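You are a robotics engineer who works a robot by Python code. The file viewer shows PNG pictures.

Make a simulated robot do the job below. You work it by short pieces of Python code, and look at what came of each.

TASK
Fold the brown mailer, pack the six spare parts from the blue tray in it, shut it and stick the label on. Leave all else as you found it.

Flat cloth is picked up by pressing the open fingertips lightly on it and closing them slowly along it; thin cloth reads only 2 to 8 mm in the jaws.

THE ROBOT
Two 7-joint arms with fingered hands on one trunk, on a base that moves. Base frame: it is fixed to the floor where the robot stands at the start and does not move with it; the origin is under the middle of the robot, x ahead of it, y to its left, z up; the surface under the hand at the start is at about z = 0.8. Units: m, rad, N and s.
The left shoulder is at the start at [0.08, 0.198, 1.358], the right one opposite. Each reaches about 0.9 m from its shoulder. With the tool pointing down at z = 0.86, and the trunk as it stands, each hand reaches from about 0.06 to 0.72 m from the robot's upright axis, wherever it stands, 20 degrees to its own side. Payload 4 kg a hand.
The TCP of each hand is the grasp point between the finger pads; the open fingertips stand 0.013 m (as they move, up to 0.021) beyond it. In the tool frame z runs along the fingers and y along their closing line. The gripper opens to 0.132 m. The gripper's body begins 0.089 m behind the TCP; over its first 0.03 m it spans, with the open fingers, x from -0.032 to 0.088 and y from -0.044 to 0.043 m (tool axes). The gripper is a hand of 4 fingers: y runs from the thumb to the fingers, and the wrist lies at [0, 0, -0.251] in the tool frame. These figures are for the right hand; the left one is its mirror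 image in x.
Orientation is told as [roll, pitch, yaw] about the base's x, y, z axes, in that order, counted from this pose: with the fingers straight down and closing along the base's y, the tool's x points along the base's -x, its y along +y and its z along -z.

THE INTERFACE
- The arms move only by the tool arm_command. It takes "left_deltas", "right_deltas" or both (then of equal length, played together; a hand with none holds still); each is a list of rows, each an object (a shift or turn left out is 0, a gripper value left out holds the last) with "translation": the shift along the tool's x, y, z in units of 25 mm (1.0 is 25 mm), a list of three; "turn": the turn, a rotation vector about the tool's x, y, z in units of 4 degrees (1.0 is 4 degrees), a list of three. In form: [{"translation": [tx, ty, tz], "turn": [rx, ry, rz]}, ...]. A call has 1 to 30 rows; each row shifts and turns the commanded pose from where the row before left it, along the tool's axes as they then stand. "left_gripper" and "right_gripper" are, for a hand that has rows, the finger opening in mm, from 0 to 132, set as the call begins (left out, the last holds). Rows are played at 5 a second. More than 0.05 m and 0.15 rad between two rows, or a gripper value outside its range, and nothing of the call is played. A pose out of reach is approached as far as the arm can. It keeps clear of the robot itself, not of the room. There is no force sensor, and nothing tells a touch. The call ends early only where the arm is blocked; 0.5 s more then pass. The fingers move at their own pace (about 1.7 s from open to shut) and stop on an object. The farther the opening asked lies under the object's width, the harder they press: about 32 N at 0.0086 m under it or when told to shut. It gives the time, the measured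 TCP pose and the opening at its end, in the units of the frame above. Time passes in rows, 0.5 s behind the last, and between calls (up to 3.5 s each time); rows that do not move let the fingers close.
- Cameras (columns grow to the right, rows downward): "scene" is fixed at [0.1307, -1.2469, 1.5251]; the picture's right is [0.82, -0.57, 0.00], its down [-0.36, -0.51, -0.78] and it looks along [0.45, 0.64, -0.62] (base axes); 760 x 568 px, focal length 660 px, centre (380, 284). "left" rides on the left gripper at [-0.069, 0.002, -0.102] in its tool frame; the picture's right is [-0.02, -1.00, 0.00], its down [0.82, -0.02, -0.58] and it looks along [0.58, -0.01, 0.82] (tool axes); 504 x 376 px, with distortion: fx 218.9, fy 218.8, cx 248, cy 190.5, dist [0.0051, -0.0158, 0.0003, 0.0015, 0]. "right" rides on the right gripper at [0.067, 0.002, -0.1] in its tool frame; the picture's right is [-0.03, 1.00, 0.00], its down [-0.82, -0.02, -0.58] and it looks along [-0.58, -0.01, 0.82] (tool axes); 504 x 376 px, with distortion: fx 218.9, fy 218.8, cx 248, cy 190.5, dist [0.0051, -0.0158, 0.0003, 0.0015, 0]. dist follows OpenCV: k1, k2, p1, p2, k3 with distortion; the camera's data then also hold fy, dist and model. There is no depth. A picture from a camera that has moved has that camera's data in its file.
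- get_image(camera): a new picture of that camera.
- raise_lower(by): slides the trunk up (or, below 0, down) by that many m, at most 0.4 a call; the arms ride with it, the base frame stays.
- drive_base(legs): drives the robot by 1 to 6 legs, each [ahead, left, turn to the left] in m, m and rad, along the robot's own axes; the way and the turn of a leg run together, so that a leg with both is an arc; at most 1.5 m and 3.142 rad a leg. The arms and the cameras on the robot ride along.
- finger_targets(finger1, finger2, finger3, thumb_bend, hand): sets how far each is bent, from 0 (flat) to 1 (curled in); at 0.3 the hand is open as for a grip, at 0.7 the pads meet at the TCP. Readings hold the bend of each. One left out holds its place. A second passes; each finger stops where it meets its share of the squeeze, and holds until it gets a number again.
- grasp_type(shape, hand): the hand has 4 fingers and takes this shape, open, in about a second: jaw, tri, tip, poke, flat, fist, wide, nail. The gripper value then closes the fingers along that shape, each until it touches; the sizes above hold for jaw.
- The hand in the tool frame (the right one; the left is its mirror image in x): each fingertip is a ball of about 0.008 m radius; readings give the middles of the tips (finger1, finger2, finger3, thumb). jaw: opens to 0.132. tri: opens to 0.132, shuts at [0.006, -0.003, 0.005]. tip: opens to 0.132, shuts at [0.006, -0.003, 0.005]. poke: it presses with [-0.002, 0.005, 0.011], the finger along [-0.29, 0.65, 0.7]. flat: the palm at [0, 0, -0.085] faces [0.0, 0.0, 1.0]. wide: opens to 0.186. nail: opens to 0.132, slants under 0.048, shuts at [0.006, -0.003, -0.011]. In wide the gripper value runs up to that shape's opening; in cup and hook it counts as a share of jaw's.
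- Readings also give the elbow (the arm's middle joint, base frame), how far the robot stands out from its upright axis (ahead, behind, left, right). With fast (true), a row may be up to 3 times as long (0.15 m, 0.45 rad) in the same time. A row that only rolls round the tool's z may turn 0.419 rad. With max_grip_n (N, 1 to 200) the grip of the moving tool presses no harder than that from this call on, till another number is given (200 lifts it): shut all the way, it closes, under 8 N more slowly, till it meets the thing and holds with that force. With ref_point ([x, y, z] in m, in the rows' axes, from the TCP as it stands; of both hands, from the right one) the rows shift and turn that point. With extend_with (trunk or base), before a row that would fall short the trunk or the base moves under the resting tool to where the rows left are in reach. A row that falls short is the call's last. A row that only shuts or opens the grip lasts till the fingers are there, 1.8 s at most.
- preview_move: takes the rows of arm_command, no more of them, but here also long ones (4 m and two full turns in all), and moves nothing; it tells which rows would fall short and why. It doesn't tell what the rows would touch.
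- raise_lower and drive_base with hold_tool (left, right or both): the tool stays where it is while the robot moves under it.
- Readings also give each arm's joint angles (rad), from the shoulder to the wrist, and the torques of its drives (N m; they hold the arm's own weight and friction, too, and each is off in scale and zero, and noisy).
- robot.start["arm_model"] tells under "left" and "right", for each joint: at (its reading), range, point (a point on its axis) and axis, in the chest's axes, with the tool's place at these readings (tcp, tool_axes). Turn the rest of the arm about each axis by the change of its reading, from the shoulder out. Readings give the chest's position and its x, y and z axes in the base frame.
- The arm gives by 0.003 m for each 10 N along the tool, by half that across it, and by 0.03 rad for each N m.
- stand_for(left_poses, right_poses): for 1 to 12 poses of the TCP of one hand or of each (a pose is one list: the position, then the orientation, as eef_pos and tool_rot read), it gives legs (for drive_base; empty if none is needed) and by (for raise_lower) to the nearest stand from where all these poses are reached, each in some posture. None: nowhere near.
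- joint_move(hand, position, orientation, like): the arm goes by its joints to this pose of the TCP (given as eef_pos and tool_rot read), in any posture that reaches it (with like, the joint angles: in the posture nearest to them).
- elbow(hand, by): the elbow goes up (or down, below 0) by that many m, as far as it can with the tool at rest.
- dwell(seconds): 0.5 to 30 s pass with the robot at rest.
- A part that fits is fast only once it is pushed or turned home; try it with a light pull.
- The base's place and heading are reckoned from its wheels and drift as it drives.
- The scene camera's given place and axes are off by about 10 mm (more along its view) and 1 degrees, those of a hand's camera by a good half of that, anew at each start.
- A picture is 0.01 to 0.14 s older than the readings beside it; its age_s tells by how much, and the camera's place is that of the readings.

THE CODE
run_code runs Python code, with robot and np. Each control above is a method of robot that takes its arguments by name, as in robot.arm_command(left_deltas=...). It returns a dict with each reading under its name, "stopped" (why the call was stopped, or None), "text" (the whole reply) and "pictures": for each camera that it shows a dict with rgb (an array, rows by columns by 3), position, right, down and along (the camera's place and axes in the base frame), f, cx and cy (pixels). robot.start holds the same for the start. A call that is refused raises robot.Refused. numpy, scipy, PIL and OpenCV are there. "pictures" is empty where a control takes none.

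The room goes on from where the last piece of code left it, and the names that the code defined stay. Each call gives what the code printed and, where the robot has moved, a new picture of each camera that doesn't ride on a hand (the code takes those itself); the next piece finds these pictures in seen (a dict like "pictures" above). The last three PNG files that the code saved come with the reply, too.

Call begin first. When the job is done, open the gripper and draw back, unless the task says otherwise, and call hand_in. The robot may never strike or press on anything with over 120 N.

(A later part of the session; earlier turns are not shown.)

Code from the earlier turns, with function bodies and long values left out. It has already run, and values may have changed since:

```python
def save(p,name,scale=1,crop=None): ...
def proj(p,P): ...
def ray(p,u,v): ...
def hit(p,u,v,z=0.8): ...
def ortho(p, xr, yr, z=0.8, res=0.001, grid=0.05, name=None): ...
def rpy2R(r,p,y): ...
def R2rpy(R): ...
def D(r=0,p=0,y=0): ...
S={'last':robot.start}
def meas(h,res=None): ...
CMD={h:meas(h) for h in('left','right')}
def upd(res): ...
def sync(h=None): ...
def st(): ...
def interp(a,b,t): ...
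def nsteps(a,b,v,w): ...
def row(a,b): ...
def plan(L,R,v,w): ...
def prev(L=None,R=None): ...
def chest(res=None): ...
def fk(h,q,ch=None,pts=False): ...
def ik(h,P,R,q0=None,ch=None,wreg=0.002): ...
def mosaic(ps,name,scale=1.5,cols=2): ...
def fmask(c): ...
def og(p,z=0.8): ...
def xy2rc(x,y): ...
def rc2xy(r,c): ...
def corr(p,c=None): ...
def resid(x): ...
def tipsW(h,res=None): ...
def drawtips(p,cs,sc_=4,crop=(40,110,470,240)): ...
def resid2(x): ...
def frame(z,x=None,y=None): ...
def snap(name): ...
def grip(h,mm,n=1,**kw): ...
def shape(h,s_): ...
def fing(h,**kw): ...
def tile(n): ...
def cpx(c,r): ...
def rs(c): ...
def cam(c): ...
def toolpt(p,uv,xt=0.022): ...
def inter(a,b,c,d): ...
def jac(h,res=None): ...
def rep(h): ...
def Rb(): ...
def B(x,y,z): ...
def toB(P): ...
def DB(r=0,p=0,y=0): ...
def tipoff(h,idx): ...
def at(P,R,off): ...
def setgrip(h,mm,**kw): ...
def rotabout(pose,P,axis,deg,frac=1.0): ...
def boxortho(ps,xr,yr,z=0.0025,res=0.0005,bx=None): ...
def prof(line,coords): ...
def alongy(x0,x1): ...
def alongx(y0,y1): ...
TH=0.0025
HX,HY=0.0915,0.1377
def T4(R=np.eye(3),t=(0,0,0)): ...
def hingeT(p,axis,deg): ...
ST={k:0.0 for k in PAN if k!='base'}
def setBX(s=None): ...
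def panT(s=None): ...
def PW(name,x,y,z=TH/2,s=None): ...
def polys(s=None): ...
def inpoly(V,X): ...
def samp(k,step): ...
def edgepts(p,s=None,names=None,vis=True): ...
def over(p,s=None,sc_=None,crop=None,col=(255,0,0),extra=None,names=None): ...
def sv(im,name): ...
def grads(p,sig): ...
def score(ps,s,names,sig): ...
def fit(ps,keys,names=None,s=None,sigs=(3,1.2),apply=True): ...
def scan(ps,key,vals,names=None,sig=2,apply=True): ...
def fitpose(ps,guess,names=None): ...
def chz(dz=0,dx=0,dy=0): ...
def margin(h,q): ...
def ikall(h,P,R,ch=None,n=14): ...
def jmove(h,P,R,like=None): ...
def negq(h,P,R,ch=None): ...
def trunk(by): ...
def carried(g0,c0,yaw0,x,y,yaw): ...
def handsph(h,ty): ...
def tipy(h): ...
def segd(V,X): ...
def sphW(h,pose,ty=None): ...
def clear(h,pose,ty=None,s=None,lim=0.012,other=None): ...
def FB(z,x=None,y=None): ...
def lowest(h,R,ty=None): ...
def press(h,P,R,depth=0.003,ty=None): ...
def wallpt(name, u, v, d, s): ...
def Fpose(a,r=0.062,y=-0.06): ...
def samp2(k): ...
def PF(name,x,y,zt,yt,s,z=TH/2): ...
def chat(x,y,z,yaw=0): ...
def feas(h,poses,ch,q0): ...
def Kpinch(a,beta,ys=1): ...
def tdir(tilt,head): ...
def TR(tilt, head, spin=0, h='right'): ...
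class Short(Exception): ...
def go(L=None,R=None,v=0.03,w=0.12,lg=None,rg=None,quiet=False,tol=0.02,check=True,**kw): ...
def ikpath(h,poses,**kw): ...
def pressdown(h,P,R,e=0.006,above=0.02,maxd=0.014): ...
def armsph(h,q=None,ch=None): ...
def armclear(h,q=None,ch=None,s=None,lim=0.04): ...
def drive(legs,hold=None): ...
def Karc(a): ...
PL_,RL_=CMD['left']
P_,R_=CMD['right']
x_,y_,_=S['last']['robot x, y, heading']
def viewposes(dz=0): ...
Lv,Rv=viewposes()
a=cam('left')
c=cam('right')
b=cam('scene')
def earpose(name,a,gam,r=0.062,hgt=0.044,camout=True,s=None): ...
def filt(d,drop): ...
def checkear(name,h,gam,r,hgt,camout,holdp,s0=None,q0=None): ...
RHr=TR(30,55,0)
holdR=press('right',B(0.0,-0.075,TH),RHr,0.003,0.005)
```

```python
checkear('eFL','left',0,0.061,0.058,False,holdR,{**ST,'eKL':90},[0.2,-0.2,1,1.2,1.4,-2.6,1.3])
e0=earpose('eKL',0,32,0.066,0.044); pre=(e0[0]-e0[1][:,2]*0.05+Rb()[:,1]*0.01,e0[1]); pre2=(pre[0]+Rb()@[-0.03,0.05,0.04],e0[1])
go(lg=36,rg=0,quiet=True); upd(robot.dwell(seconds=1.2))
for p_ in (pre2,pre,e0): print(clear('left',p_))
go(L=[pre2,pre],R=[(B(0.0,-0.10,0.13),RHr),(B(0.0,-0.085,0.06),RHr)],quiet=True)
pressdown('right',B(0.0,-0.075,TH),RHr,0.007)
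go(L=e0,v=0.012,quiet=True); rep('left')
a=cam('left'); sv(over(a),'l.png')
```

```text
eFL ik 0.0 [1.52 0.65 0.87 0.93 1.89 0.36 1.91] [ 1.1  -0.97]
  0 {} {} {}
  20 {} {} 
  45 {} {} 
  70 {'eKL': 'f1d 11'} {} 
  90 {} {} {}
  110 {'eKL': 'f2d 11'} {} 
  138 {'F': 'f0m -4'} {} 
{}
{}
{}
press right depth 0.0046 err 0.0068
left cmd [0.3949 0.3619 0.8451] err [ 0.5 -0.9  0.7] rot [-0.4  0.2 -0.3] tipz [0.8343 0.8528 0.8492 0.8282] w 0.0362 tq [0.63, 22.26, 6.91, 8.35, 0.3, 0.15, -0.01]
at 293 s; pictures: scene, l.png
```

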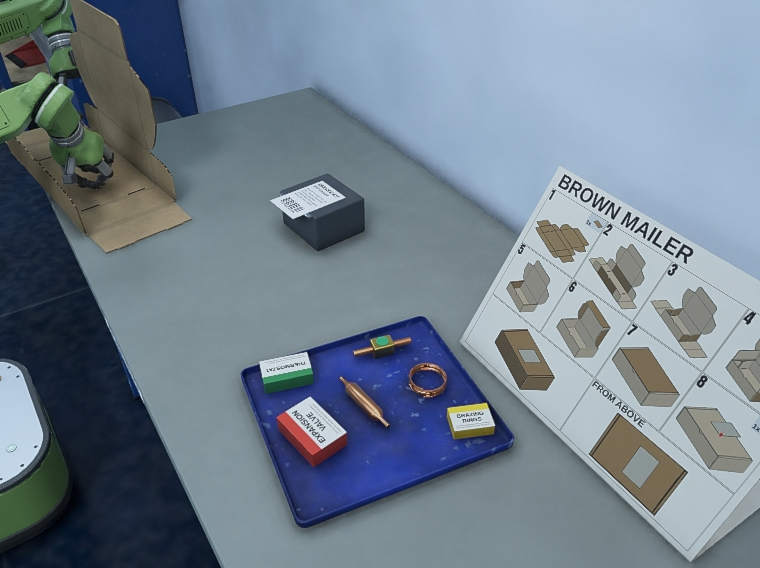

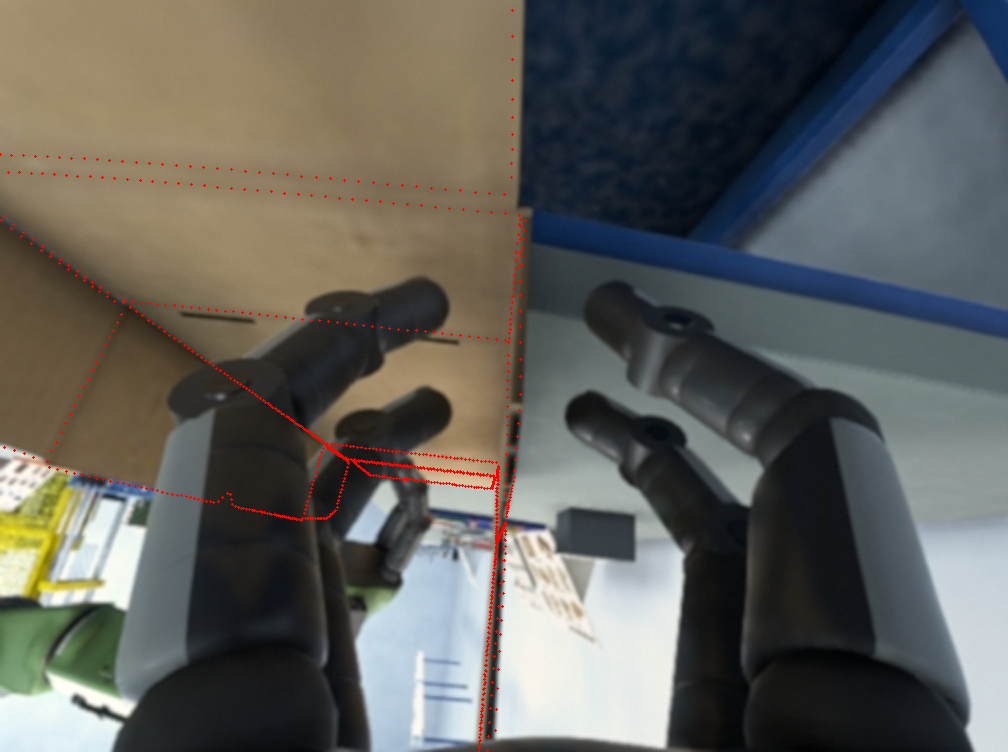

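```python
setgrip('left',0,max_grip_n=14)
EP=lambda a:earpose('eKL',a,32,0.066,0.044)
go(L=[EP(a) for a in np.arange(5,91,5)],quiet=True); rep('left'); rep('right'); a90=cam('left')
go(L=[EP(a) for a in np.linspace(90,134,9)[1:]],quiet=True); rep('left'); rep('right'); a130=cam('left'); b130=cam('scene')
upd(robot.dwell(seconds=1))
go(L=[EP(a) for a in np.linspace(134,90,9)[1:]],quiet=True); setgrip('left',36); a=cam('left'); b=cam('scene')
scan([a],'eKL',np.arange(60,120,1.))
mosaic([over(a90,{**ST,'eKL':90},1.4),over(a130,{**ST,'eKL':132},1.4),over(a,None,1.4),over(b,None,2.8,(0,60,250,250))],'m.png',1)
```

```text
left 0.0002 [[-0.0181, 0.0069, 0.006], [0.0179, 0.0065, 0.0058], [0.0177, -0.0056, 0.0061], [-0.0184, -0.0057, 0.0056]]
left cmd [0.3371 0.2888 0.8508] err [-0.6  1.2 -0.5] rot [-0.3 -0.   0.3] tipz [0.8368 0.8535 0.8536 0.8369] w 0.0002 tq [-0.48, 11.08, 6.06, 10.47, 0.12, 0.23, -0.01]
right cmd [0.3337 0.0916 0.8184] err [-0.5 -0.8  6.3] rot [-0.2 -0.4 -0.3] tipz [0.8122 0.8285 0.8301 0.8128] w 0.0001 tq [0.72, 4.32, 6.37, 2.15, -0.99, -0.4, -0.14]
left cmd [0.3607 0.2453 0.8492] err [-2.5  3.3 -0.7] rot [ 0.  -0.2  0.3] tipz [0.8342 0.8518 0.8528 0.8351] w 0.0002 tq [-1.99, 17.55, 7.0, 10.11, 0.21, 0.32, -0.01]
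right cmd [0.3337 0.0916 0.8184] err [-0.4 -1.2  6.3] rot [-0.3 -0.3 -0.3] tipz [0.8123 0.8284 0.8301 0.8128] w 0.0001 tq [0.6, 4.35, 7.11, 2.06, -0.96, -0.33, -0.09]
left 0.0366 [[-0.018, 0.0248, 0.005], [0.0191, 0.0242, 0.0044], [0.0176, -0.0257, 0.0048], [-0.0193, -0.0263, 0.0052]]
scan eKL [(88.0, np.float64(41.2)), (94.0, np.float64(19.0)), (78.0, np.float64(8.8))]
at 308 s; pictures: scene, m.png
```

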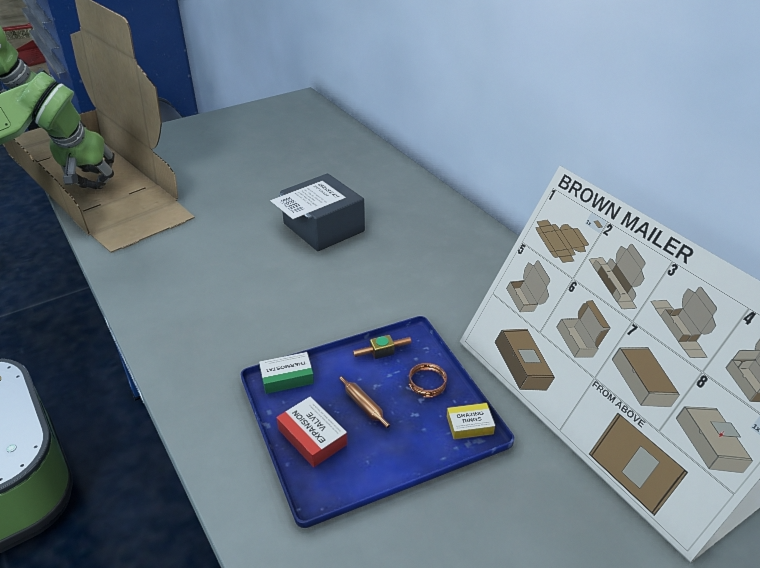

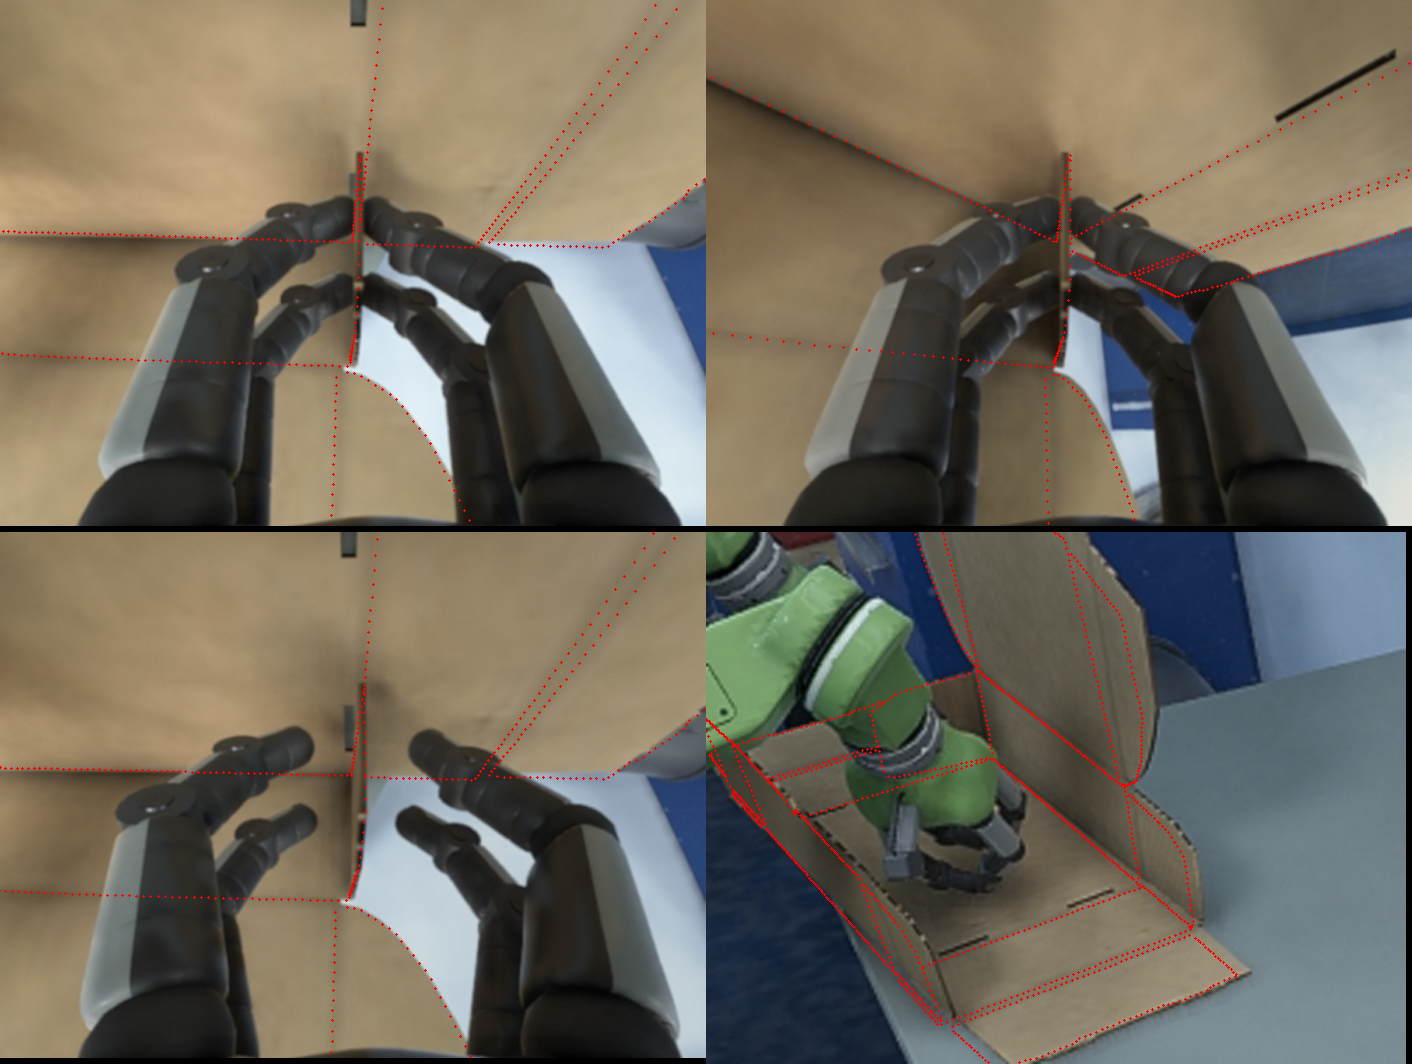

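```python
P_,R_=CMD['left']
go(L=[(P_-R_[:,2]*0.06,R_),(P_-R_[:,2]*0.06+Rb()@[-0.01,0.05,0.04],R_)],quiet=True)
a=cam('left'); b=cam('scene'); c=cam('right')
fit([a,b,c],['x','y','yaw'],names=['base','oL','oR','iR','iL','F','eFL','eFR','K','eKR'])
EP=lambda a:earpose('eFL',a,0,0.061,0.058,False)
e0=EP(0); pre=(e0[0]-e0[1][:,2]*0.05,e0[1]); print(clear('left',pre),clear('left',e0))
go(L=pre,quiet=True); a=cam('left'); fit([a],['x','y'],names=['base','oL','iL','F','eFL','eKL'],apply=False)
go(L=e0,v=0.012,quiet=True); rep('left'); a2=cam('left'); mosaic([over(a,None,1.4),over(a2,None,1.4)],'m.png',1)
```

```text
fit {'x': 0.3236, 'y': 0.1503, 'yaw': 8.1} 551.2
{} {}
fit {'x': 0.3236, 'y': 0.1506} 198.6
left cmd [0.2039 0.3308 0.8592] err [ 0.2  1.6 -0.1] rot [-0.1  0.1 -0.1] tipz [0.8548 0.8553 0.8536 0.8532] w 0.0368 tq [0.7, 5.94, 6.3, 8.86, -0.24, -0.02, -0.02]
at 315 s; pictures: scene, m.png
```

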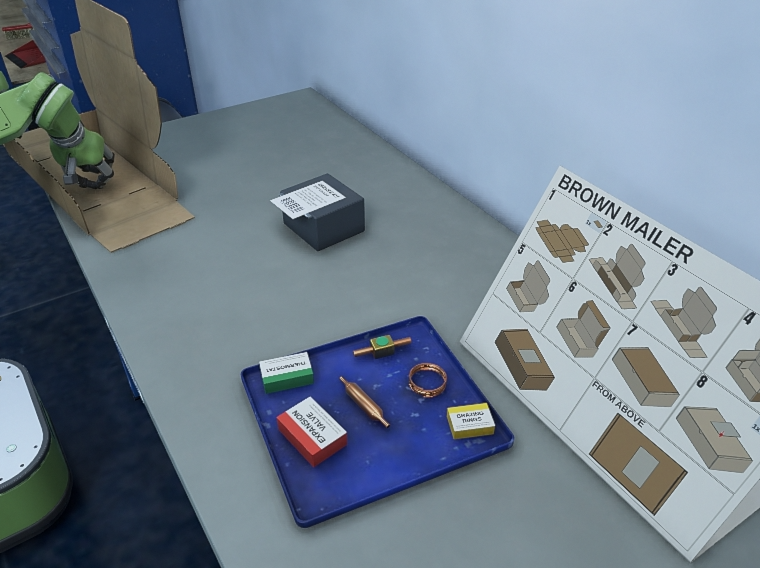

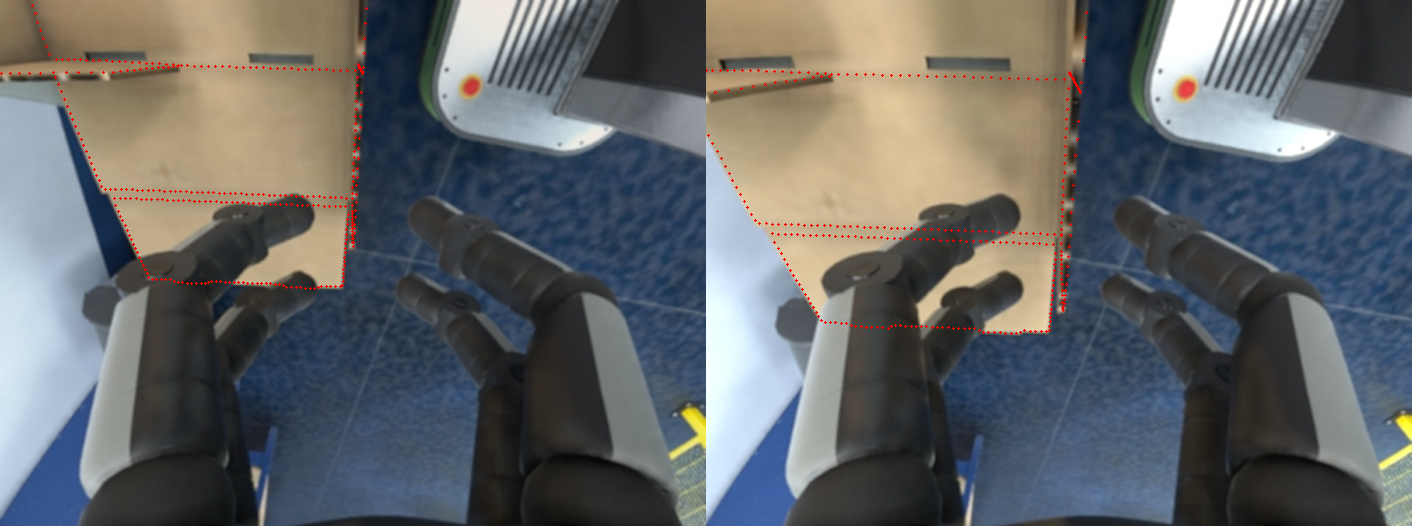

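```python
def doear(h,name,EP,amax=133):
    key='L' if h=='left' else 'R'; o='right' if h=='left' else 'left'
    setgrip(h,0,max_grip_n=14)
    go(**{key:[EP(a) for a in np.arange(5,91,5)]},quiet=True); rep(h); a90=cam(h)
    go(**{key:[EP(a) for a in np.linspace(90,amax,9)[1:]]},quiet=True); rep(h); rep(o); a130=cam(h)
    upd(robot.dwell(seconds=1))
    go(**{key:[EP(a) for a in np.linspace(amax,90,9)[1:]]},quiet=True); setgrip(h,36); a=cam(h); b=cam('scene')
    scan([a],name,np.arange(70,110,1.))
    mosaic([over(a90,{**ST,name:90},1.4),over(a130,{**ST,name:amax},1.4),over(a,None,1.4),over(b,None,2.8,(0,60,250,250))],'m.png',1)
doear('left','eFL',EP,132)
```

```text
left 0.0 [[-0.0185, 0.0096, 0.0039], [0.0188, 0.0097, 0.0045], [0.0182, -0.0049, 0.0044], [-0.0177, -0.0043, 0.005]]
left cmd [0.2729 0.2789 0.8609] err [2.1 2.8 0.1] rot [-0.1  0.2 -0.5] tipz [0.8572 0.8572 0.857  0.8556] w 0.0 tq [0.44, 11.31, 6.36, 9.03, 0.49, 0.43, 0.07]
left cmd [0.2631 0.2363 0.8605] err [-0.   1.9  0.5] rot [ 0.1  0.1 -0.2] tipz [0.8561 0.857  0.857  0.856 ] w 0.0 tq [0.62, 13.16, 7.16, 9.23, 0.31, -0.14, 0.1]
right cmd [0.3337 0.0916 0.8184] err [ 1.6 -1.5  7.3] rot [-0.3 -0.3 -0.1] tipz [0.8133 0.8294 0.8311 0.8138] w 0.0001 tq [-0.75, 4.27, 6.7, 3.89, -0.43, -0.53, 0.02]
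left 0.0349 [[-0.0188, 0.0265, 0.0055], [0.0178, 0.026, 0.0058], [0.0181, -0.0261, 0.0047], [-0.0179, -0.026, 0.0058]]
scan eFL [(92.0, np.float64(44.0)), (88.0, np.float64(43.7)), (103.0, np.float64(22.8))]
at 331 s; pictures: scene, m.png
```

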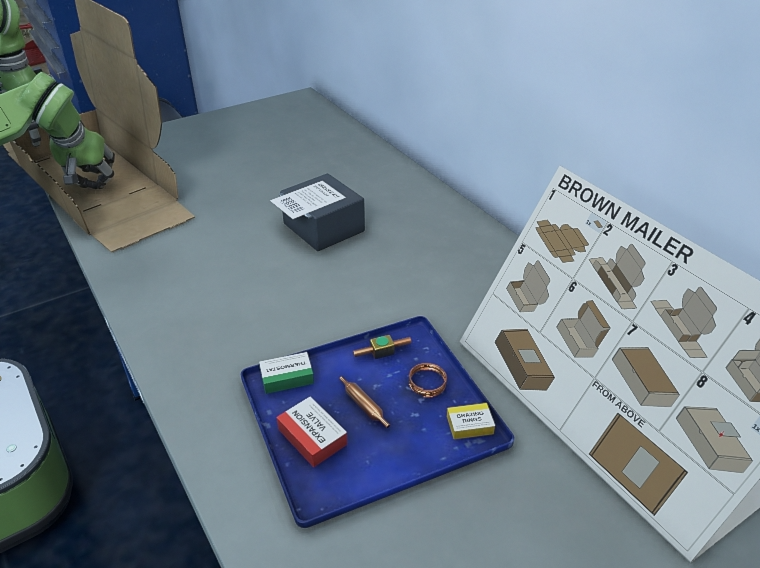

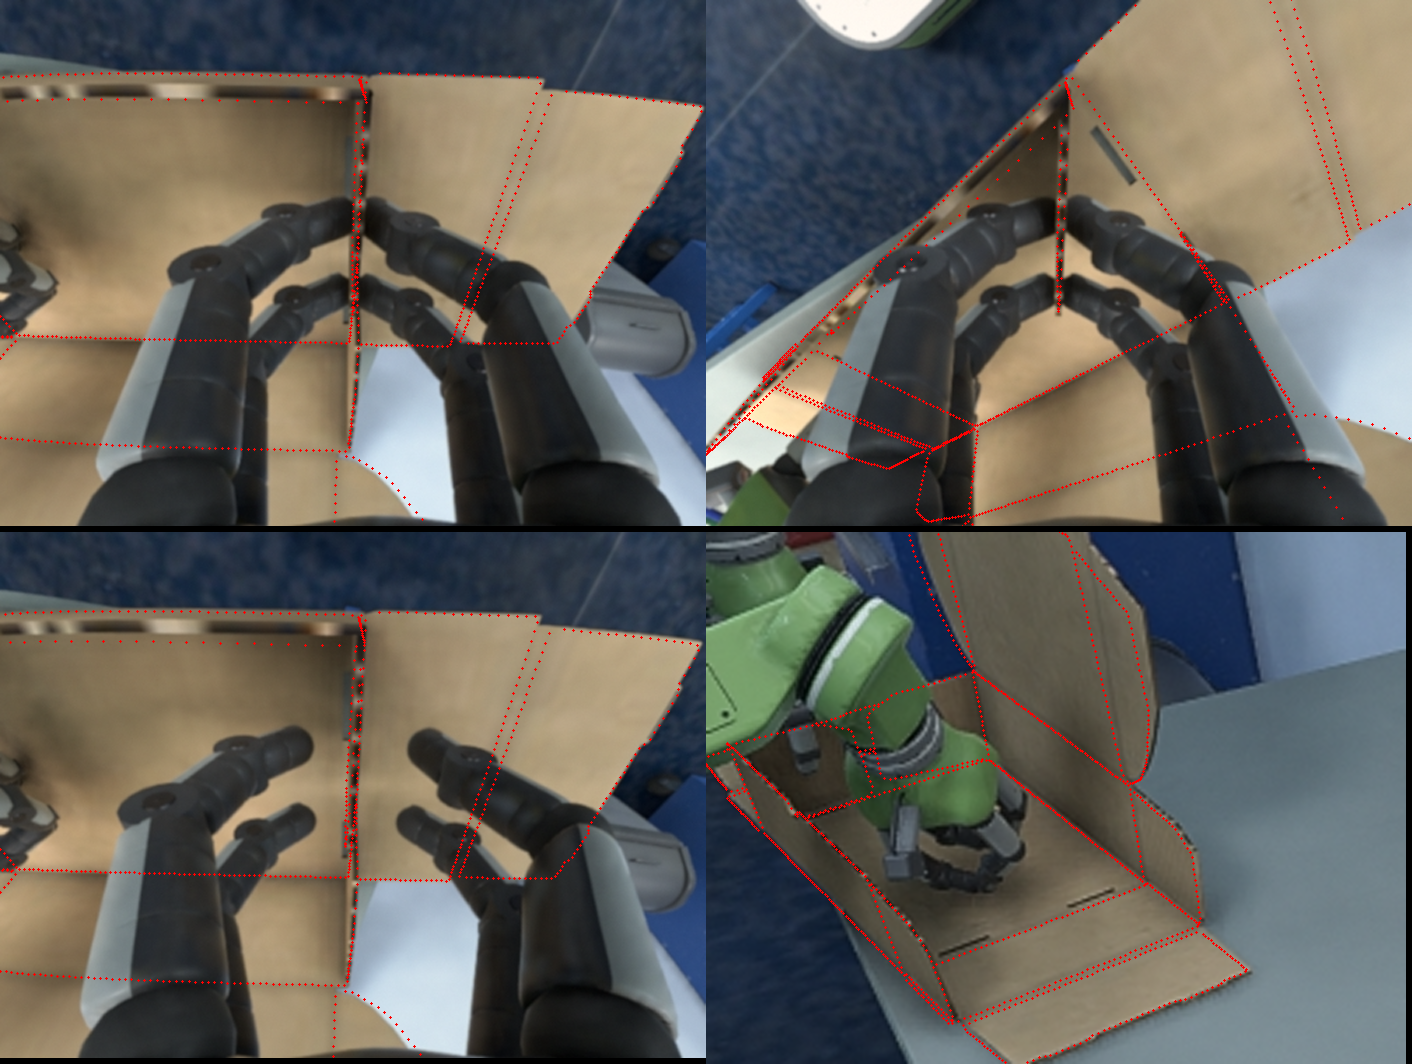

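```python
ST.update(eFL=90,eKL=89)
P_,R_=CMD['left']; PR_,RR_=CMD['right']
go(L=(P_+[0,0,0.07],R_),R=[(PR_+[0,0,0.03],RR_),(B(-0.02,-0.14,0.14),RR_)],quiet=True)
RHl=TR(22,-60,0,'left'); holdL=press('left',B(0.0,0.055,TH),RHl,0.003,0.005); print(clear('left',holdL,0.005,lim=0.02),feas('left',[holdL],chest(),S['last']['left_joint angles'])[:2])
checkear('eKR','right',32,0.066,0.044,True,holdL)
checkear('eFR','right',0,0.061,0.058,False,holdL,{**ST,'eKR':90},[0.2,-0.2,1,1.2,1.4,-2.6,1.3])
```

```text
{'base': 'f0T -3', 'eFL': 'cam -4', 'table': 'f0T -1'} (np.float64(3.119049541142679e-08), array([1.62688557, 0.96721241, 1.03930451, 1.21712887, 2.071604  ,
       1.07980274, 1.32878315]))
eKR ik 0.1453 [1.38 0.72 0.02 0.02 1.77 0.97 0.05] [-2.95  0.38]
  0 {} {} {}
  20 {} {} 
  45 {} {} 
  70 {} {'dR': 'arm14 31'} 
  90 {} {'lid': 'arm13 -20', 'tuck': 'arm13 -31', 'dR': 'arm14 -19'} {}
  110 {} {'lid': 'arm14 -45', 'tuck': 'arm14 -38'} 
  138 {'K': 'f1m 8', 'lid': 'f1m 7', 'hand': 'wrist-wrist 5'} {'lid': 'arm14 -40', 'tuck': 'arm14 -26', 'dL': 'arm14 4'} 
eFR ik 0.0 [1.63 0.84 0.82 0.91 1.77 0.22 1.79] [ 0.8  -1.21]
  0 {} {} {}
  20 {} {} 
  45 {} {} 
  70 {'eKR': 'f1d 11'} {} 
  90 {} {} {}
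  110 {'eKR': 'f2d 11'} {} 
  138 {'F': 'f0m -4'} {}
at 334 s; pictures: scene
```

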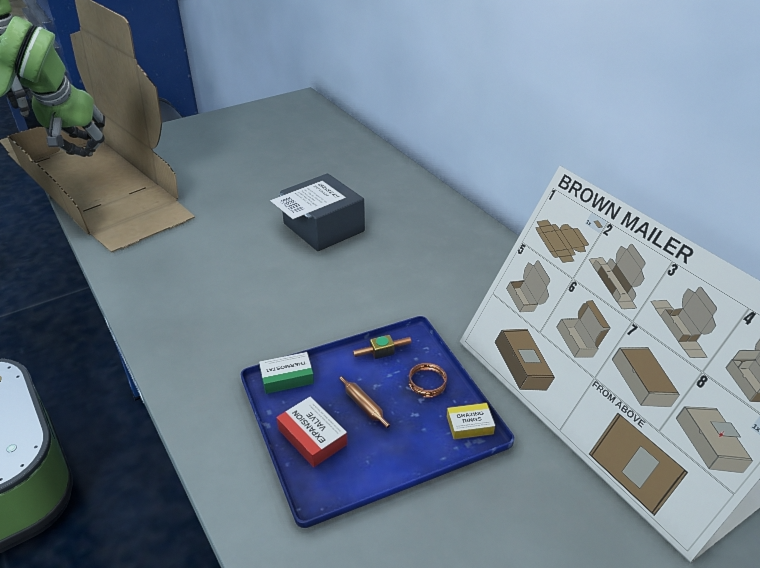

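```python
CH=chz(0,0,-0.10)
A=(0,20,45,70,90,110,135); ps=[earpose('eKR',a,32,0.066,0.044) for a in A]
w_,m,qs=feas('right',ps,CH,[0.3,0.2,0.7,1.0,1.5,-2.2,-2.4]); print(w_,np.round(m,2),np.round(qs,2))
for y0 in (0.04,0.055):
  for tilt,head,spin in [(28,-80,0),(28,-80,60),(28,-80,-60),(30,-85,90),(30,-85,-90),(22,-90,-90),(35,-85,-120),(35,-90,180)]:
    R=TR(tilt,head,spin,'left'); hp=press('left',B(0.01,y0,TH),R,0.003,0.005)
    w_,m,q_=feas('left',[hp],CH,S['last']['left_joint angles']); Ar=armsph('right',qs[-1],CH); Al=armsph('left',q_[0],CH)
    dd=(np.linalg.norm(Ar[:,None,:3]-Al[None,:,:3],axis=2)-Ar[:,None,3]-Al[None,:,3]).min()
    print(y0,tilt,head,spin,round(w_,3),round(m.min(),2),round(q_[0][6],2),filt(clear('left',hp,0.005,lim=0.015,other=(ps[-1],0.006)),['base','table']),round(dd,3),armclear('left',q_[0],CH))
```

```text
8.77626672364813e-07 [1.24 1.   0.53 0.43 1.66 0.85 0.3 ] [[ 0.05  0.86  0.08  0.47  1.17 -1.95 -2.71]
 [ 0.05  0.37  0.4   0.9   1.2  -2.01 -2.25]
 [-0.02  0.03  0.53  1.24  1.01 -1.85 -1.83]
 [-0.2  -0.14  0.57  1.43  0.67 -1.69 -1.33]
 [-0.38 -0.15  0.58  1.43  0.4  -1.69 -0.83]
 [-0.53 -0.04  0.57  1.3   0.22 -1.8  -0.3 ]
 [-0.63  0.24  0.49  0.99  0.16 -1.98  0.29]]
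0.04 28 -80 0 0.0 0.8 -2.2 {'eFL': 'cam -2', 'eKL': 'cam -2', 'hand': 'f1p-cam 17'} 0.032 {}
0.04 28 -80 60 0.019 0.02 -2.98 {'eKL': 'cam 3', 'hand': 'f2p-cam 15'} 0.018 {}
0.04 28 -80 -60 0.0 0.91 -1.2 {'hand': 'f0p-cam 24'} 0.039 {}
0.04 30 -85 90 0.077 0.02 -2.98 {'hand': 'f2p-cam 1'} 0.007 {'lid': 'arm14 36', 'tuck': 'arm14 30', 'dL': 'arm14 39'}
0.04 30 -85 -90 0.0 0.93 -0.77 {'lid': 'nub 10', 'hand': 'f1m-f0p 21'} 0.038 {'lid': 'arm14 30', 'tuck': 'arm14 36', 'dL': 'arm14 28'}
0.04 22 -90 -90 0.0 0.81 -0.76 {'lid': 'nub 6', 'hand': 'f0p-cam 27'} 0.024 {'lid': 'arm14 20', 'tuck': 'arm14 21', 'dL': 'arm14 19'}
0.04 35 -85 -120 0.0 0.93 -0.29 {'hand': 'cam-cam 16'} 0.048 {}
0.04 35 -90 180 0.0 0.8 0.66 {'hand': 'cam-palm 7'} 0.063 {}
0.055 28 -80 0 0.0 0.78 -2.22 {'eFL': 'cam 7', 'eKL': 'cam 6', 'hand': 'f1p-cam 30'} 0.046 {}
0.055 28 -80 60 0.021 0.02 -2.98 {'eFL': 'palm 8', 'eKL': 'cam -3', 'hand': 'f2p-cam 26'} 0.033 {}
0.055 28 -80 -60 0.0 0.88 -1.22 {'eFL': 'cam 5', 'eKL': 'palm 7'} 0.053 {}
0.055 30 -85 90 0.076 0.02 -2.98 {'eFL': 'palm 12', 'hand': 'f2p-cam 13'} 0.019 {'lid': 'arm14 37', 'tuck': 'arm14 33', 'dL': 'arm14 40'}
0.055 30 -85 -90 0.0 0.9 -0.79 {'lid': 'nub 10', 'eKL': 'palm 6'} 0.051 {'lid': 'arm14 34', 'dL': 'arm14 28'}
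0.055 22 -90 -90 0.0 0.79 -0.78 {'lid': 'nub 6', 'eKL': 'palm 8'} 0.037 {'lid': 'arm14 22', 'tuck': 'arm14 25', 'dL': 'arm14 19'}
0.055 35 -85 -120 0.0 0.91 -0.3 {'eFL': 'palm 11', 'eKL': 'palm 10', 'hand': 'f0p-cam 25'} 0.062 {}
0.055 35 -90 180 0.0 0.79 0.64 {'eFL': 'palm 11', 'eKL': 'palm 9', 'hand': 'cam-palm 21'} 0.076 {}
at 334 s; pictures: none, as the robot has not moved
```

```python
go(L=(B(-0.02,0.17,0.15),TR(20,-80,-70,'left')),R=(B(-0.03,-0.16,0.15),TR(25,60,-20)),lg=0,rg=36,quiet=True)
drive([[0,-0.10,0]])
RHl=TR(30,-82,-70,'left')
go(L=(B(0.0,0.07,0.12),RHl),R=(B(0.0,-0.25,0.14),TR(25,80,0)),quiet=True); upd(robot.dwell(seconds=0.5))
pressdown('left',B(0.0,0.045,TH),RHl,0.007)
a=cam('left'); b=cam('scene'); c=cam('right')
fit([c,a],['x','y','yaw'],names=['base','oL','oR','iR','iL','F','eFR','K','eKR']); fit([c,a],['x','y','yaw','F','K'],sigs=(1.2,))
EP=lambda a:earpose('eKR',a,32,0.066,0.044)
e0=EP(0); pre=(e0[0]-e0[1][:,2]*0.05-Rb()[:,1]*0.01,e0[1])
for p_ in (pre,e0): print(clear('right',p_))
sv(over(c),'r.png')
```

```text
base [-0.1723, 0.0556, 0.004] [-0.1725, 0.0559, 1.3311] []
press left depth 0.007 err 0.006
fit {'x': 0.3226, 'y': 0.1491, 'yaw': 8.6} 315.6
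fit {'x': 0.3235, 'y': 0.1493, 'yaw': 8.5, 'F': 85.9, 'K': 83.5} 473.7
{}
{}
at 343 s; pictures: scene, r.png
```

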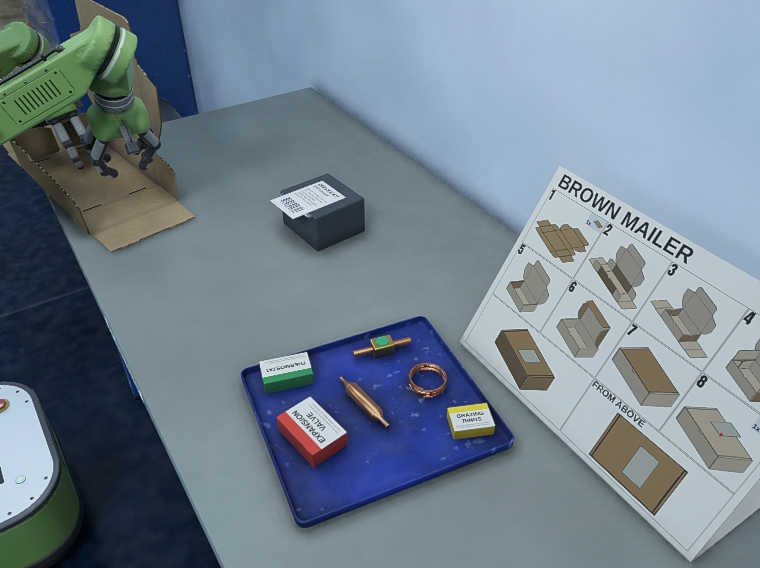

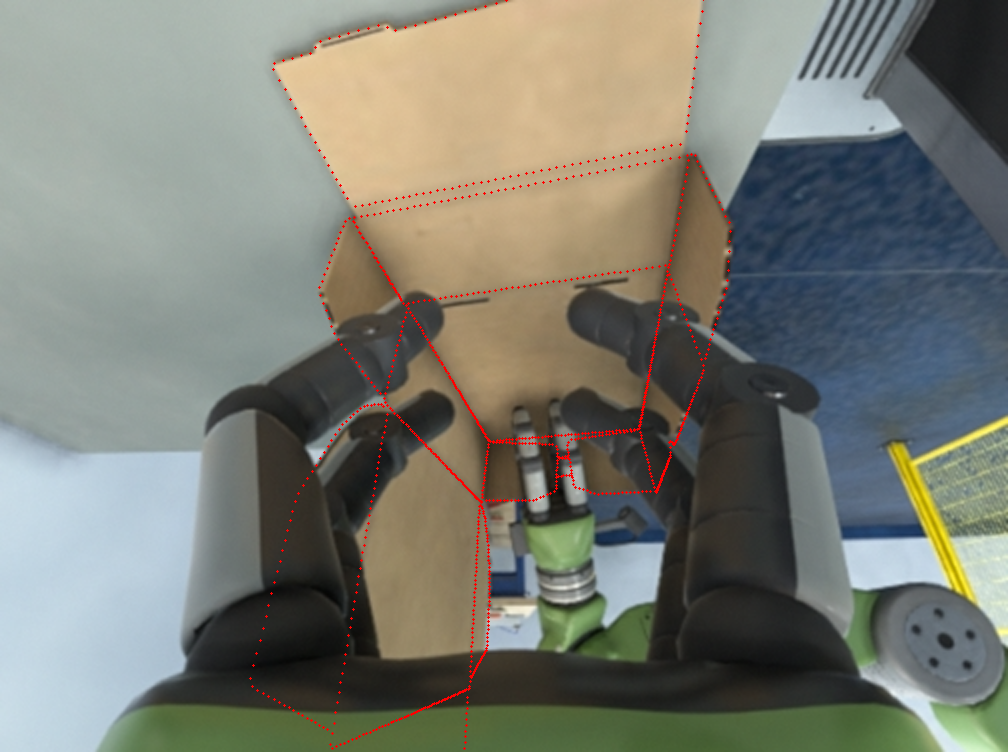

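```python
for a in (90,110,134): print(clear('right',EP(a),0.006,{**ST,'eKR':a},other=(meas('left'),None)))
go(R=pre,quiet=True); go(R=e0,v=0.012,quiet=True); rep('right')
doear('right','eKR',EP,134)
```

```text
{'eKR': 'f3T -3'}
{'eKR': 'f0T -3'}
{'lid': 'f1m 12', 'eKR': 'f1T -3', 'hand': 'cam-f0p 29'}
right cmd [ 0.4485 -0.0347  0.845 ] err [-1.4  1.4  1.9] rot [-0.4 -0.1  0.1] tipz [0.8368 0.8551 0.8491 0.8301] w 0.0363 tq [-0.54, 20.53, 15.57, 8.22, 0.53, 0.02, -0.07]
right 0.0 [[0.0179, 0.0069, 0.0053], [-0.0183, 0.0069, 0.005], [-0.0176, -0.0065, 0.005], [0.0191, -0.0062, 0.0048]]
right cmd [0.3739 0.0209 0.8524] err [-1.3  0.1  2.6] rot [-0.1  0.1 -0.1] tipz [0.8425 0.8594 0.858  0.8432] w 0.0 tq [-1.57, 10.56, 16.83, 11.57, 0.09, 0.51, -0.07]
right cmd [0.3854 0.0689 0.8503] err [-1.1  1.6  1.5] rot [-0.2 -0.3 -0.4] tipz [0.8394 0.8564 0.856  0.8383] w 0.0 tq [-2.58, 14.89, 17.73, 10.17, 0.15, 0.2, -0.09]
left cmd [0.334  0.1919 0.8124] err [1.2 1.7 4.8] rot [-0.2  0.2  0.2] tipz [0.8139 0.8189 0.8143 0.8116] w 0.0 tq [1.52, 8.73, 4.03, 5.29, -0.75, -0.32, -0.12]
right 0.0369 [[0.0179, 0.0262, 0.0047], [-0.0177, 0.0247, 0.0055], [-0.0176, -0.0262, 0.0051], [0.0195, -0.0261, 0.0055]]
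scan eKR [(90.0, np.float64(34.0)), (93.0, np.float64(29.0)), (100.0, np.float64(17.0))]
at 361 s; pictures: scene, m.png
```

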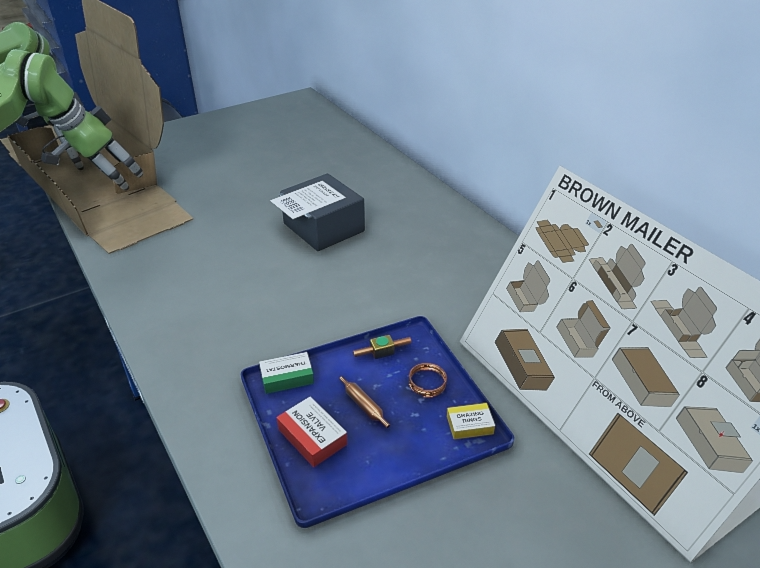

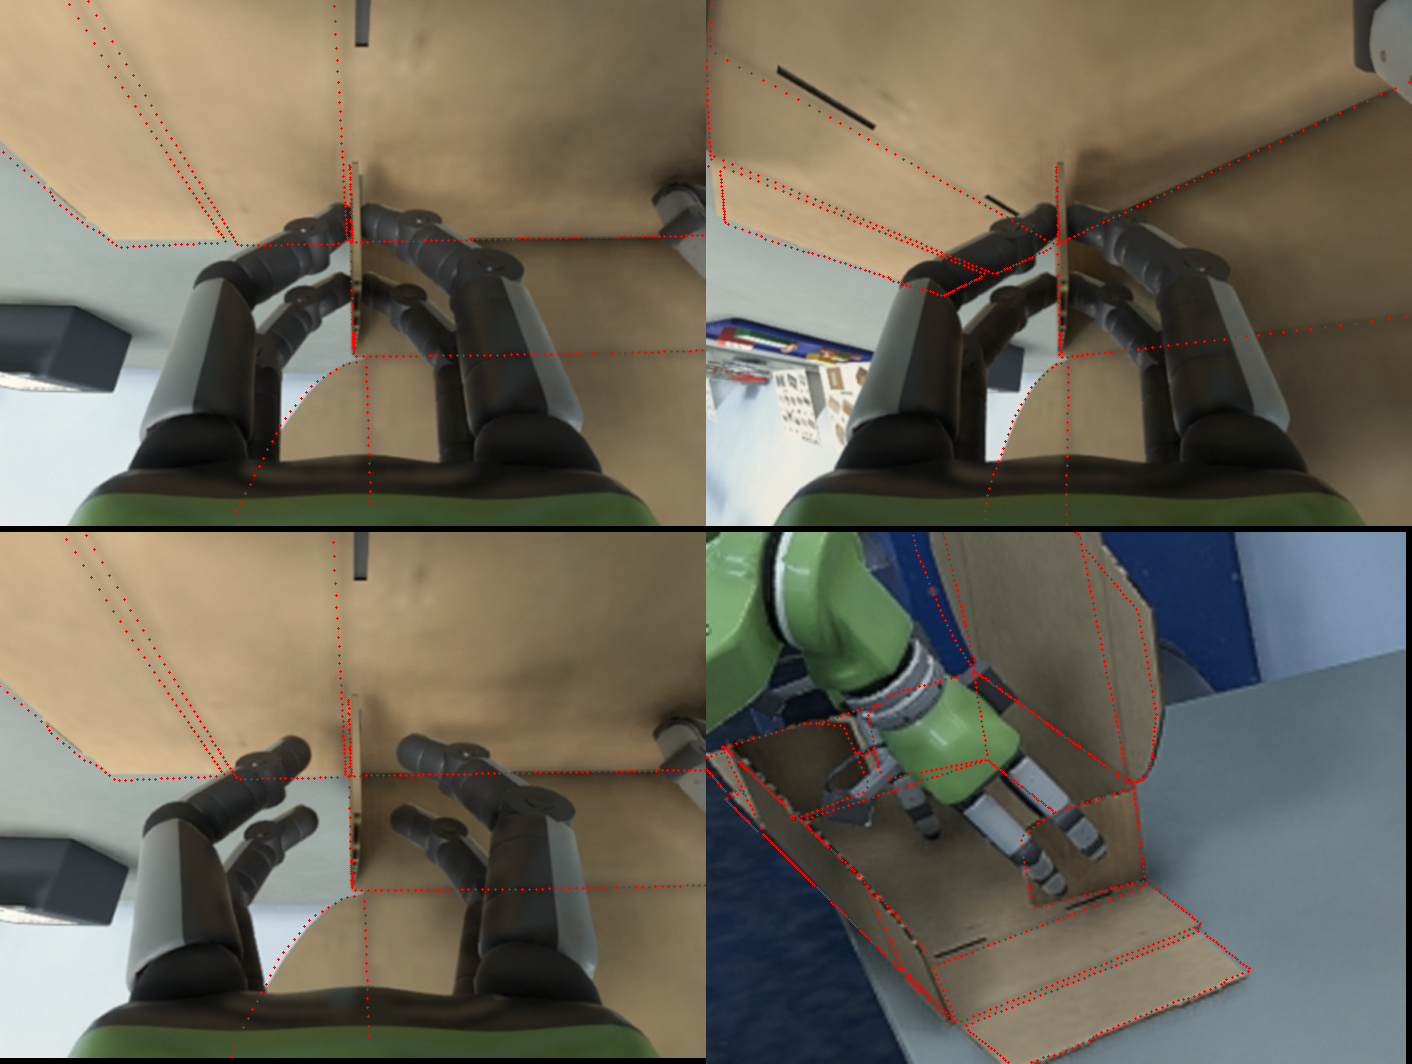

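```python
ST.update(eKR=91,F=87)
P_,R_=CMD['right']
go(R=[(P_-R_[:,2]*0.06,R_),(P_-R_[:,2]*0.06+Rb()@[-0.01,-0.05,0.04],R_)],quiet=True)
EP=lambda a:earpose('eFR',a,0,0.061,0.058,False)
e0=EP(0); pre=(e0[0]-e0[1][:,2]*0.05,e0[1]); print(clear('right',pre,other=(meas('left'),None)),clear('right',e0))
go(R=pre,quiet=True); c=cam('right'); fit([c,cam('left')],['x','y','yaw'],names=['base','oR','iR','F','eFR','eKR'],sigs=(2,1.2))
for a in (45,90,132): print(clear('right',EP(a),0.006,{**ST,'eFR':a},other=(meas('left'),None)))
go(R=EP(0),v=0.012,quiet=True); rep('right')
doear('right','eFR',EP,132)
```

```text
{} {}
fit {'x': 0.3234, 'y': 0.1504, 'yaw': 8.1} 327.1
{'eFR': 'f1T -3'}
{'eFR': 'f2T -3'}
{'F': 'f0m 1', 'eFR': 'f0T -3'}
right cmd [ 0.2572 -0.0565  0.8592] err [ 0.4 -0.9  1.4] rot [-0.   0.1 -0.1] tipz [0.8572 0.8563 0.8542 0.8538] w 0.0369 tq [-0.8, 6.38, 15.52, 9.23, -0.02, -0.03, -0.06]
right 0.0001 [[0.0177, 0.0081, 0.0047], [-0.0188, 0.0093, 0.0055], [-0.0174, -0.0035, 0.0058], [0.0184, -0.0049, 0.0048]]
right cmd [0.309  0.0125 0.8624] err [1.2 0.7 0.4] rot [ 0.  -0.3  0. ] tipz [0.8571 0.8584 0.858  0.857 ] w 0.0001 tq [-0.43, 9.66, 15.36, 8.81, 0.27, 0.21, 0.0]
right cmd [0.2878 0.0507 0.8615] err [-1.6  0.3  1.8] rot [-0.2 -0.3  0.3] tipz [0.8576 0.8582 0.8583 0.858 ] w 0.0001 tq [0.49, 8.66, 14.32, 7.42, -0.04, -0.54, -0.02]
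left cmd [0.334  0.1919 0.8124] err [2.7 2.5 4.4] rot [-0.2 -0.1  0.2] tipz [0.8135 0.8186 0.814  0.8111] w 0.0 tq [0.87, 8.35, 4.14, 5.62, -0.65, -0.47, -0.06]
right 0.0369 [[0.0183, 0.0259, 0.0052], [-0.0176, 0.0257, 0.0045], [-0.0187, -0.0258, 0.0049], [0.019, -0.026, 0.0049]]
scan eFR [(91.0, np.float64(48.5)), (95.0, np.float64(33.3)), (78.0, np.float64(16.9))]
at 382 s; pictures: scene, m.png
```

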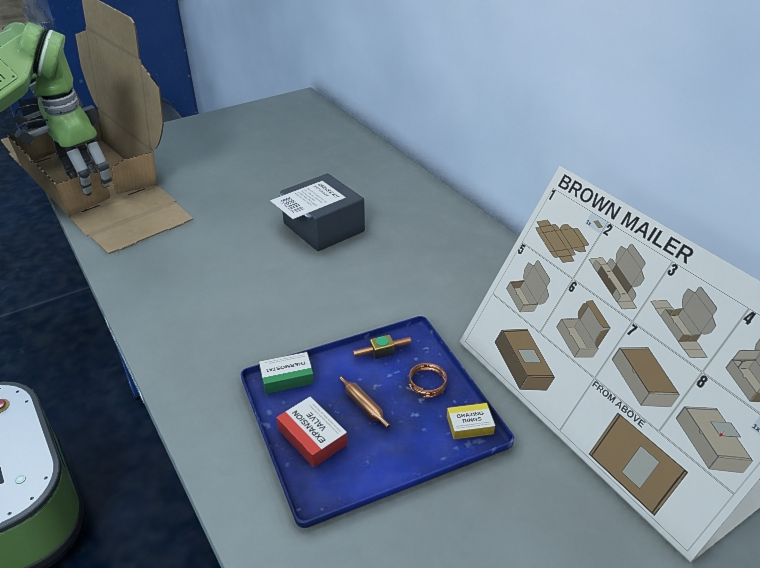

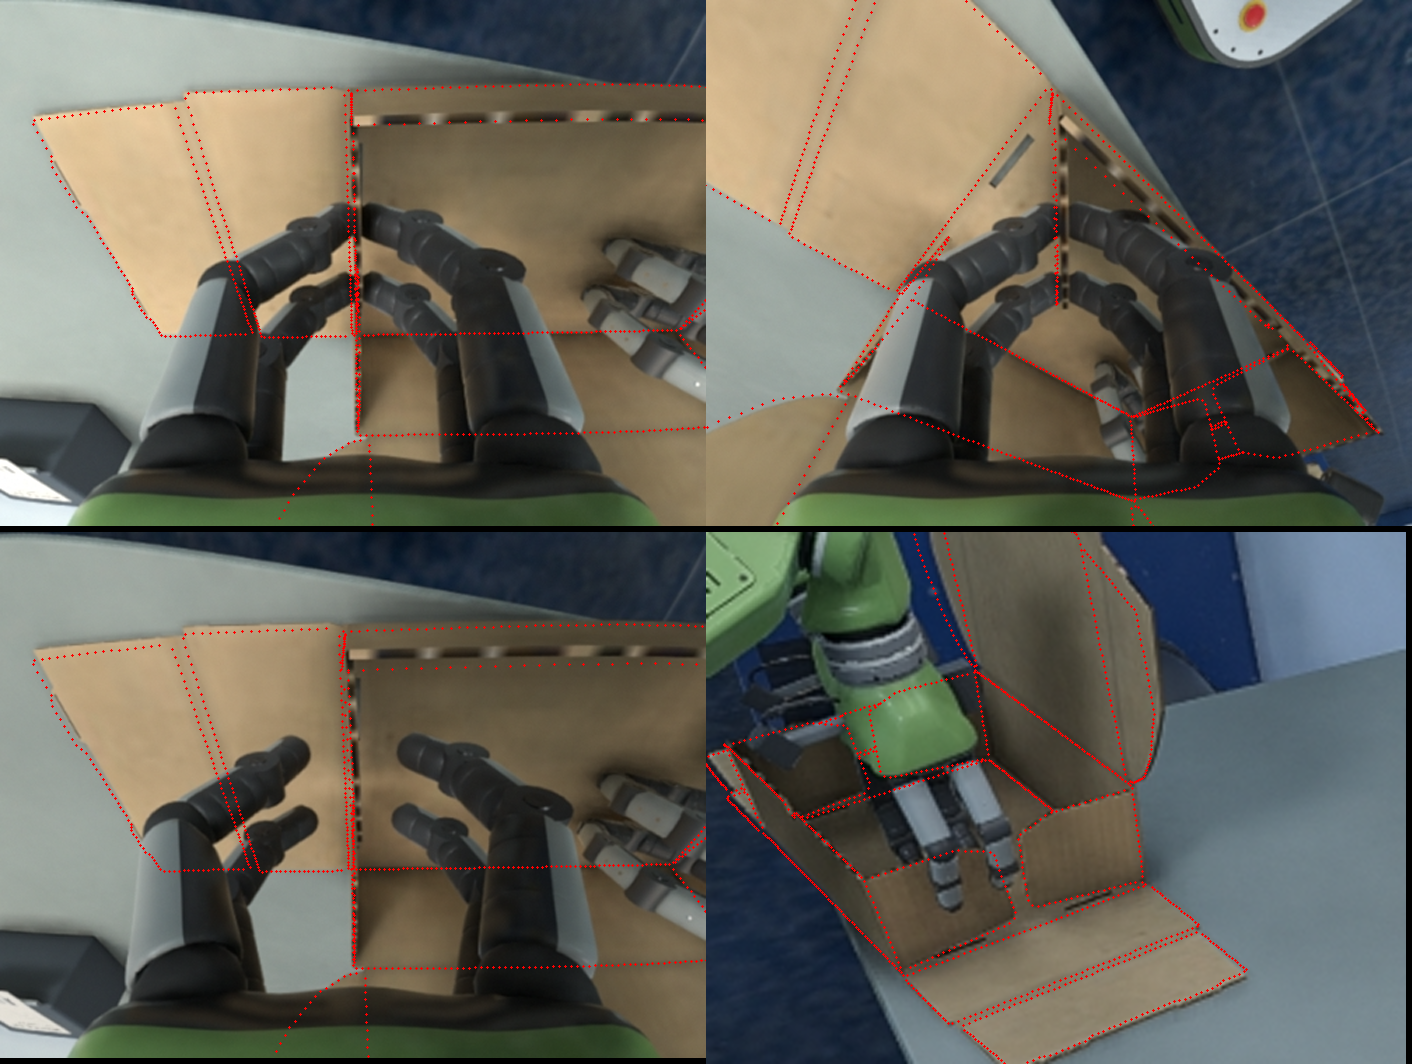

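```python
ST.update(eFR=91)
P_,R_=CMD['right']; PL_,RL_=CMD['left']
go(L=[(PL_+[0,0,0.03],RL_),(B(-0.01,0.10,0.13),RL_),(B(-0.02,0.24,0.15),RL_)],R=[(P_+[0,0,0.02],R_),(P_+[0,0,0.07],R_)],quiet=True)
def Fgrip(y,hgt=0.05,sgn=1): 
    T=panT()['F']; return PW('F',-HX-hgt,y),T[:3,:3]@frame([1,0,0],x=[0,sgn,0])
g=Fgrip(-0.03,0.052,-1); pre=(g[0]+[0,0,0.06],g[1]); print(clear('right',g),clear('right',pre))
go(R=pre,quiet=True); go(R=g,v=0.015,quiet=True); setgrip('right',0,max_grip_n=16)
def slide(h,x,y,yaw,v=0.008,lift=0.0):
    key='L' if h=='left' else 'R'; g0=CMD[h]; c0=np.array([ST['x'],ST['y'],0.8]); y0=ST['yaw']
    W=[carried(g0,c0,y0,c0[0]+(x-c0[0])*t,c0[1]+(y-c0[1])*t,y0+(yaw-y0)*t) for t in np.linspace(0,1,5)[1:]]
    go(**{key:W},v=v,w=0.04,quiet=True); ST.update(x=x,y=y,yaw=yaw); setBX()
slide('right',0.362,0.108,7.0)
setgrip('right',36); P_,R_=CMD['right']; go(R=(P_+[0,0,0.07],R_),quiet=True)
Lv,Rv=viewposes(); go(L=Lv,R=Rv,lg=132,rg=132,quiet=True); upd(robot.dwell(seconds=0.5))
a=cam('left'); c=cam('right'); b=cam('scene')
fit([a,c],['x','y','yaw']); fit([a,c],['x','y','yaw','F','K','lid'],sigs=(1.2,)); fit([a,c],['eFL','eKL','eFR','eKR'],names=['eFL','eKL','eFR','eKR'],sigs=(1.2,))
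sv(over(a),'l.png'); sv(over(c),'r.png')
```

```text
{} {}
right 0.0012 [[0.0172, 0.0057, 0.0051], [-0.0178, 0.006, 0.0033], [-0.0176, -0.0071, 0.0043], [0.0194, -0.0071, 0.0037]]
right 0.035 [[0.0189, 0.0263, 0.0055], [-0.0184, 0.026, 0.0063], [-0.018, -0.0259, 0.0047], [0.0183, -0.0263, 0.004]]
fit {'x': 0.3619, 'y': 0.1059, 'yaw': 6.9} 763.3
fit {'x': 0.3617, 'y': 0.1075, 'yaw': 6.9, 'F': 85.1, 'K': 82.6, 'lid': 1.4} 882.2
fit {'eFL': 91.6, 'eKL': 89.5, 'eFR': 91.4, 'eKR': 89.4} 229.2
at 402 s; pictures: scene, l.png, r.png
```

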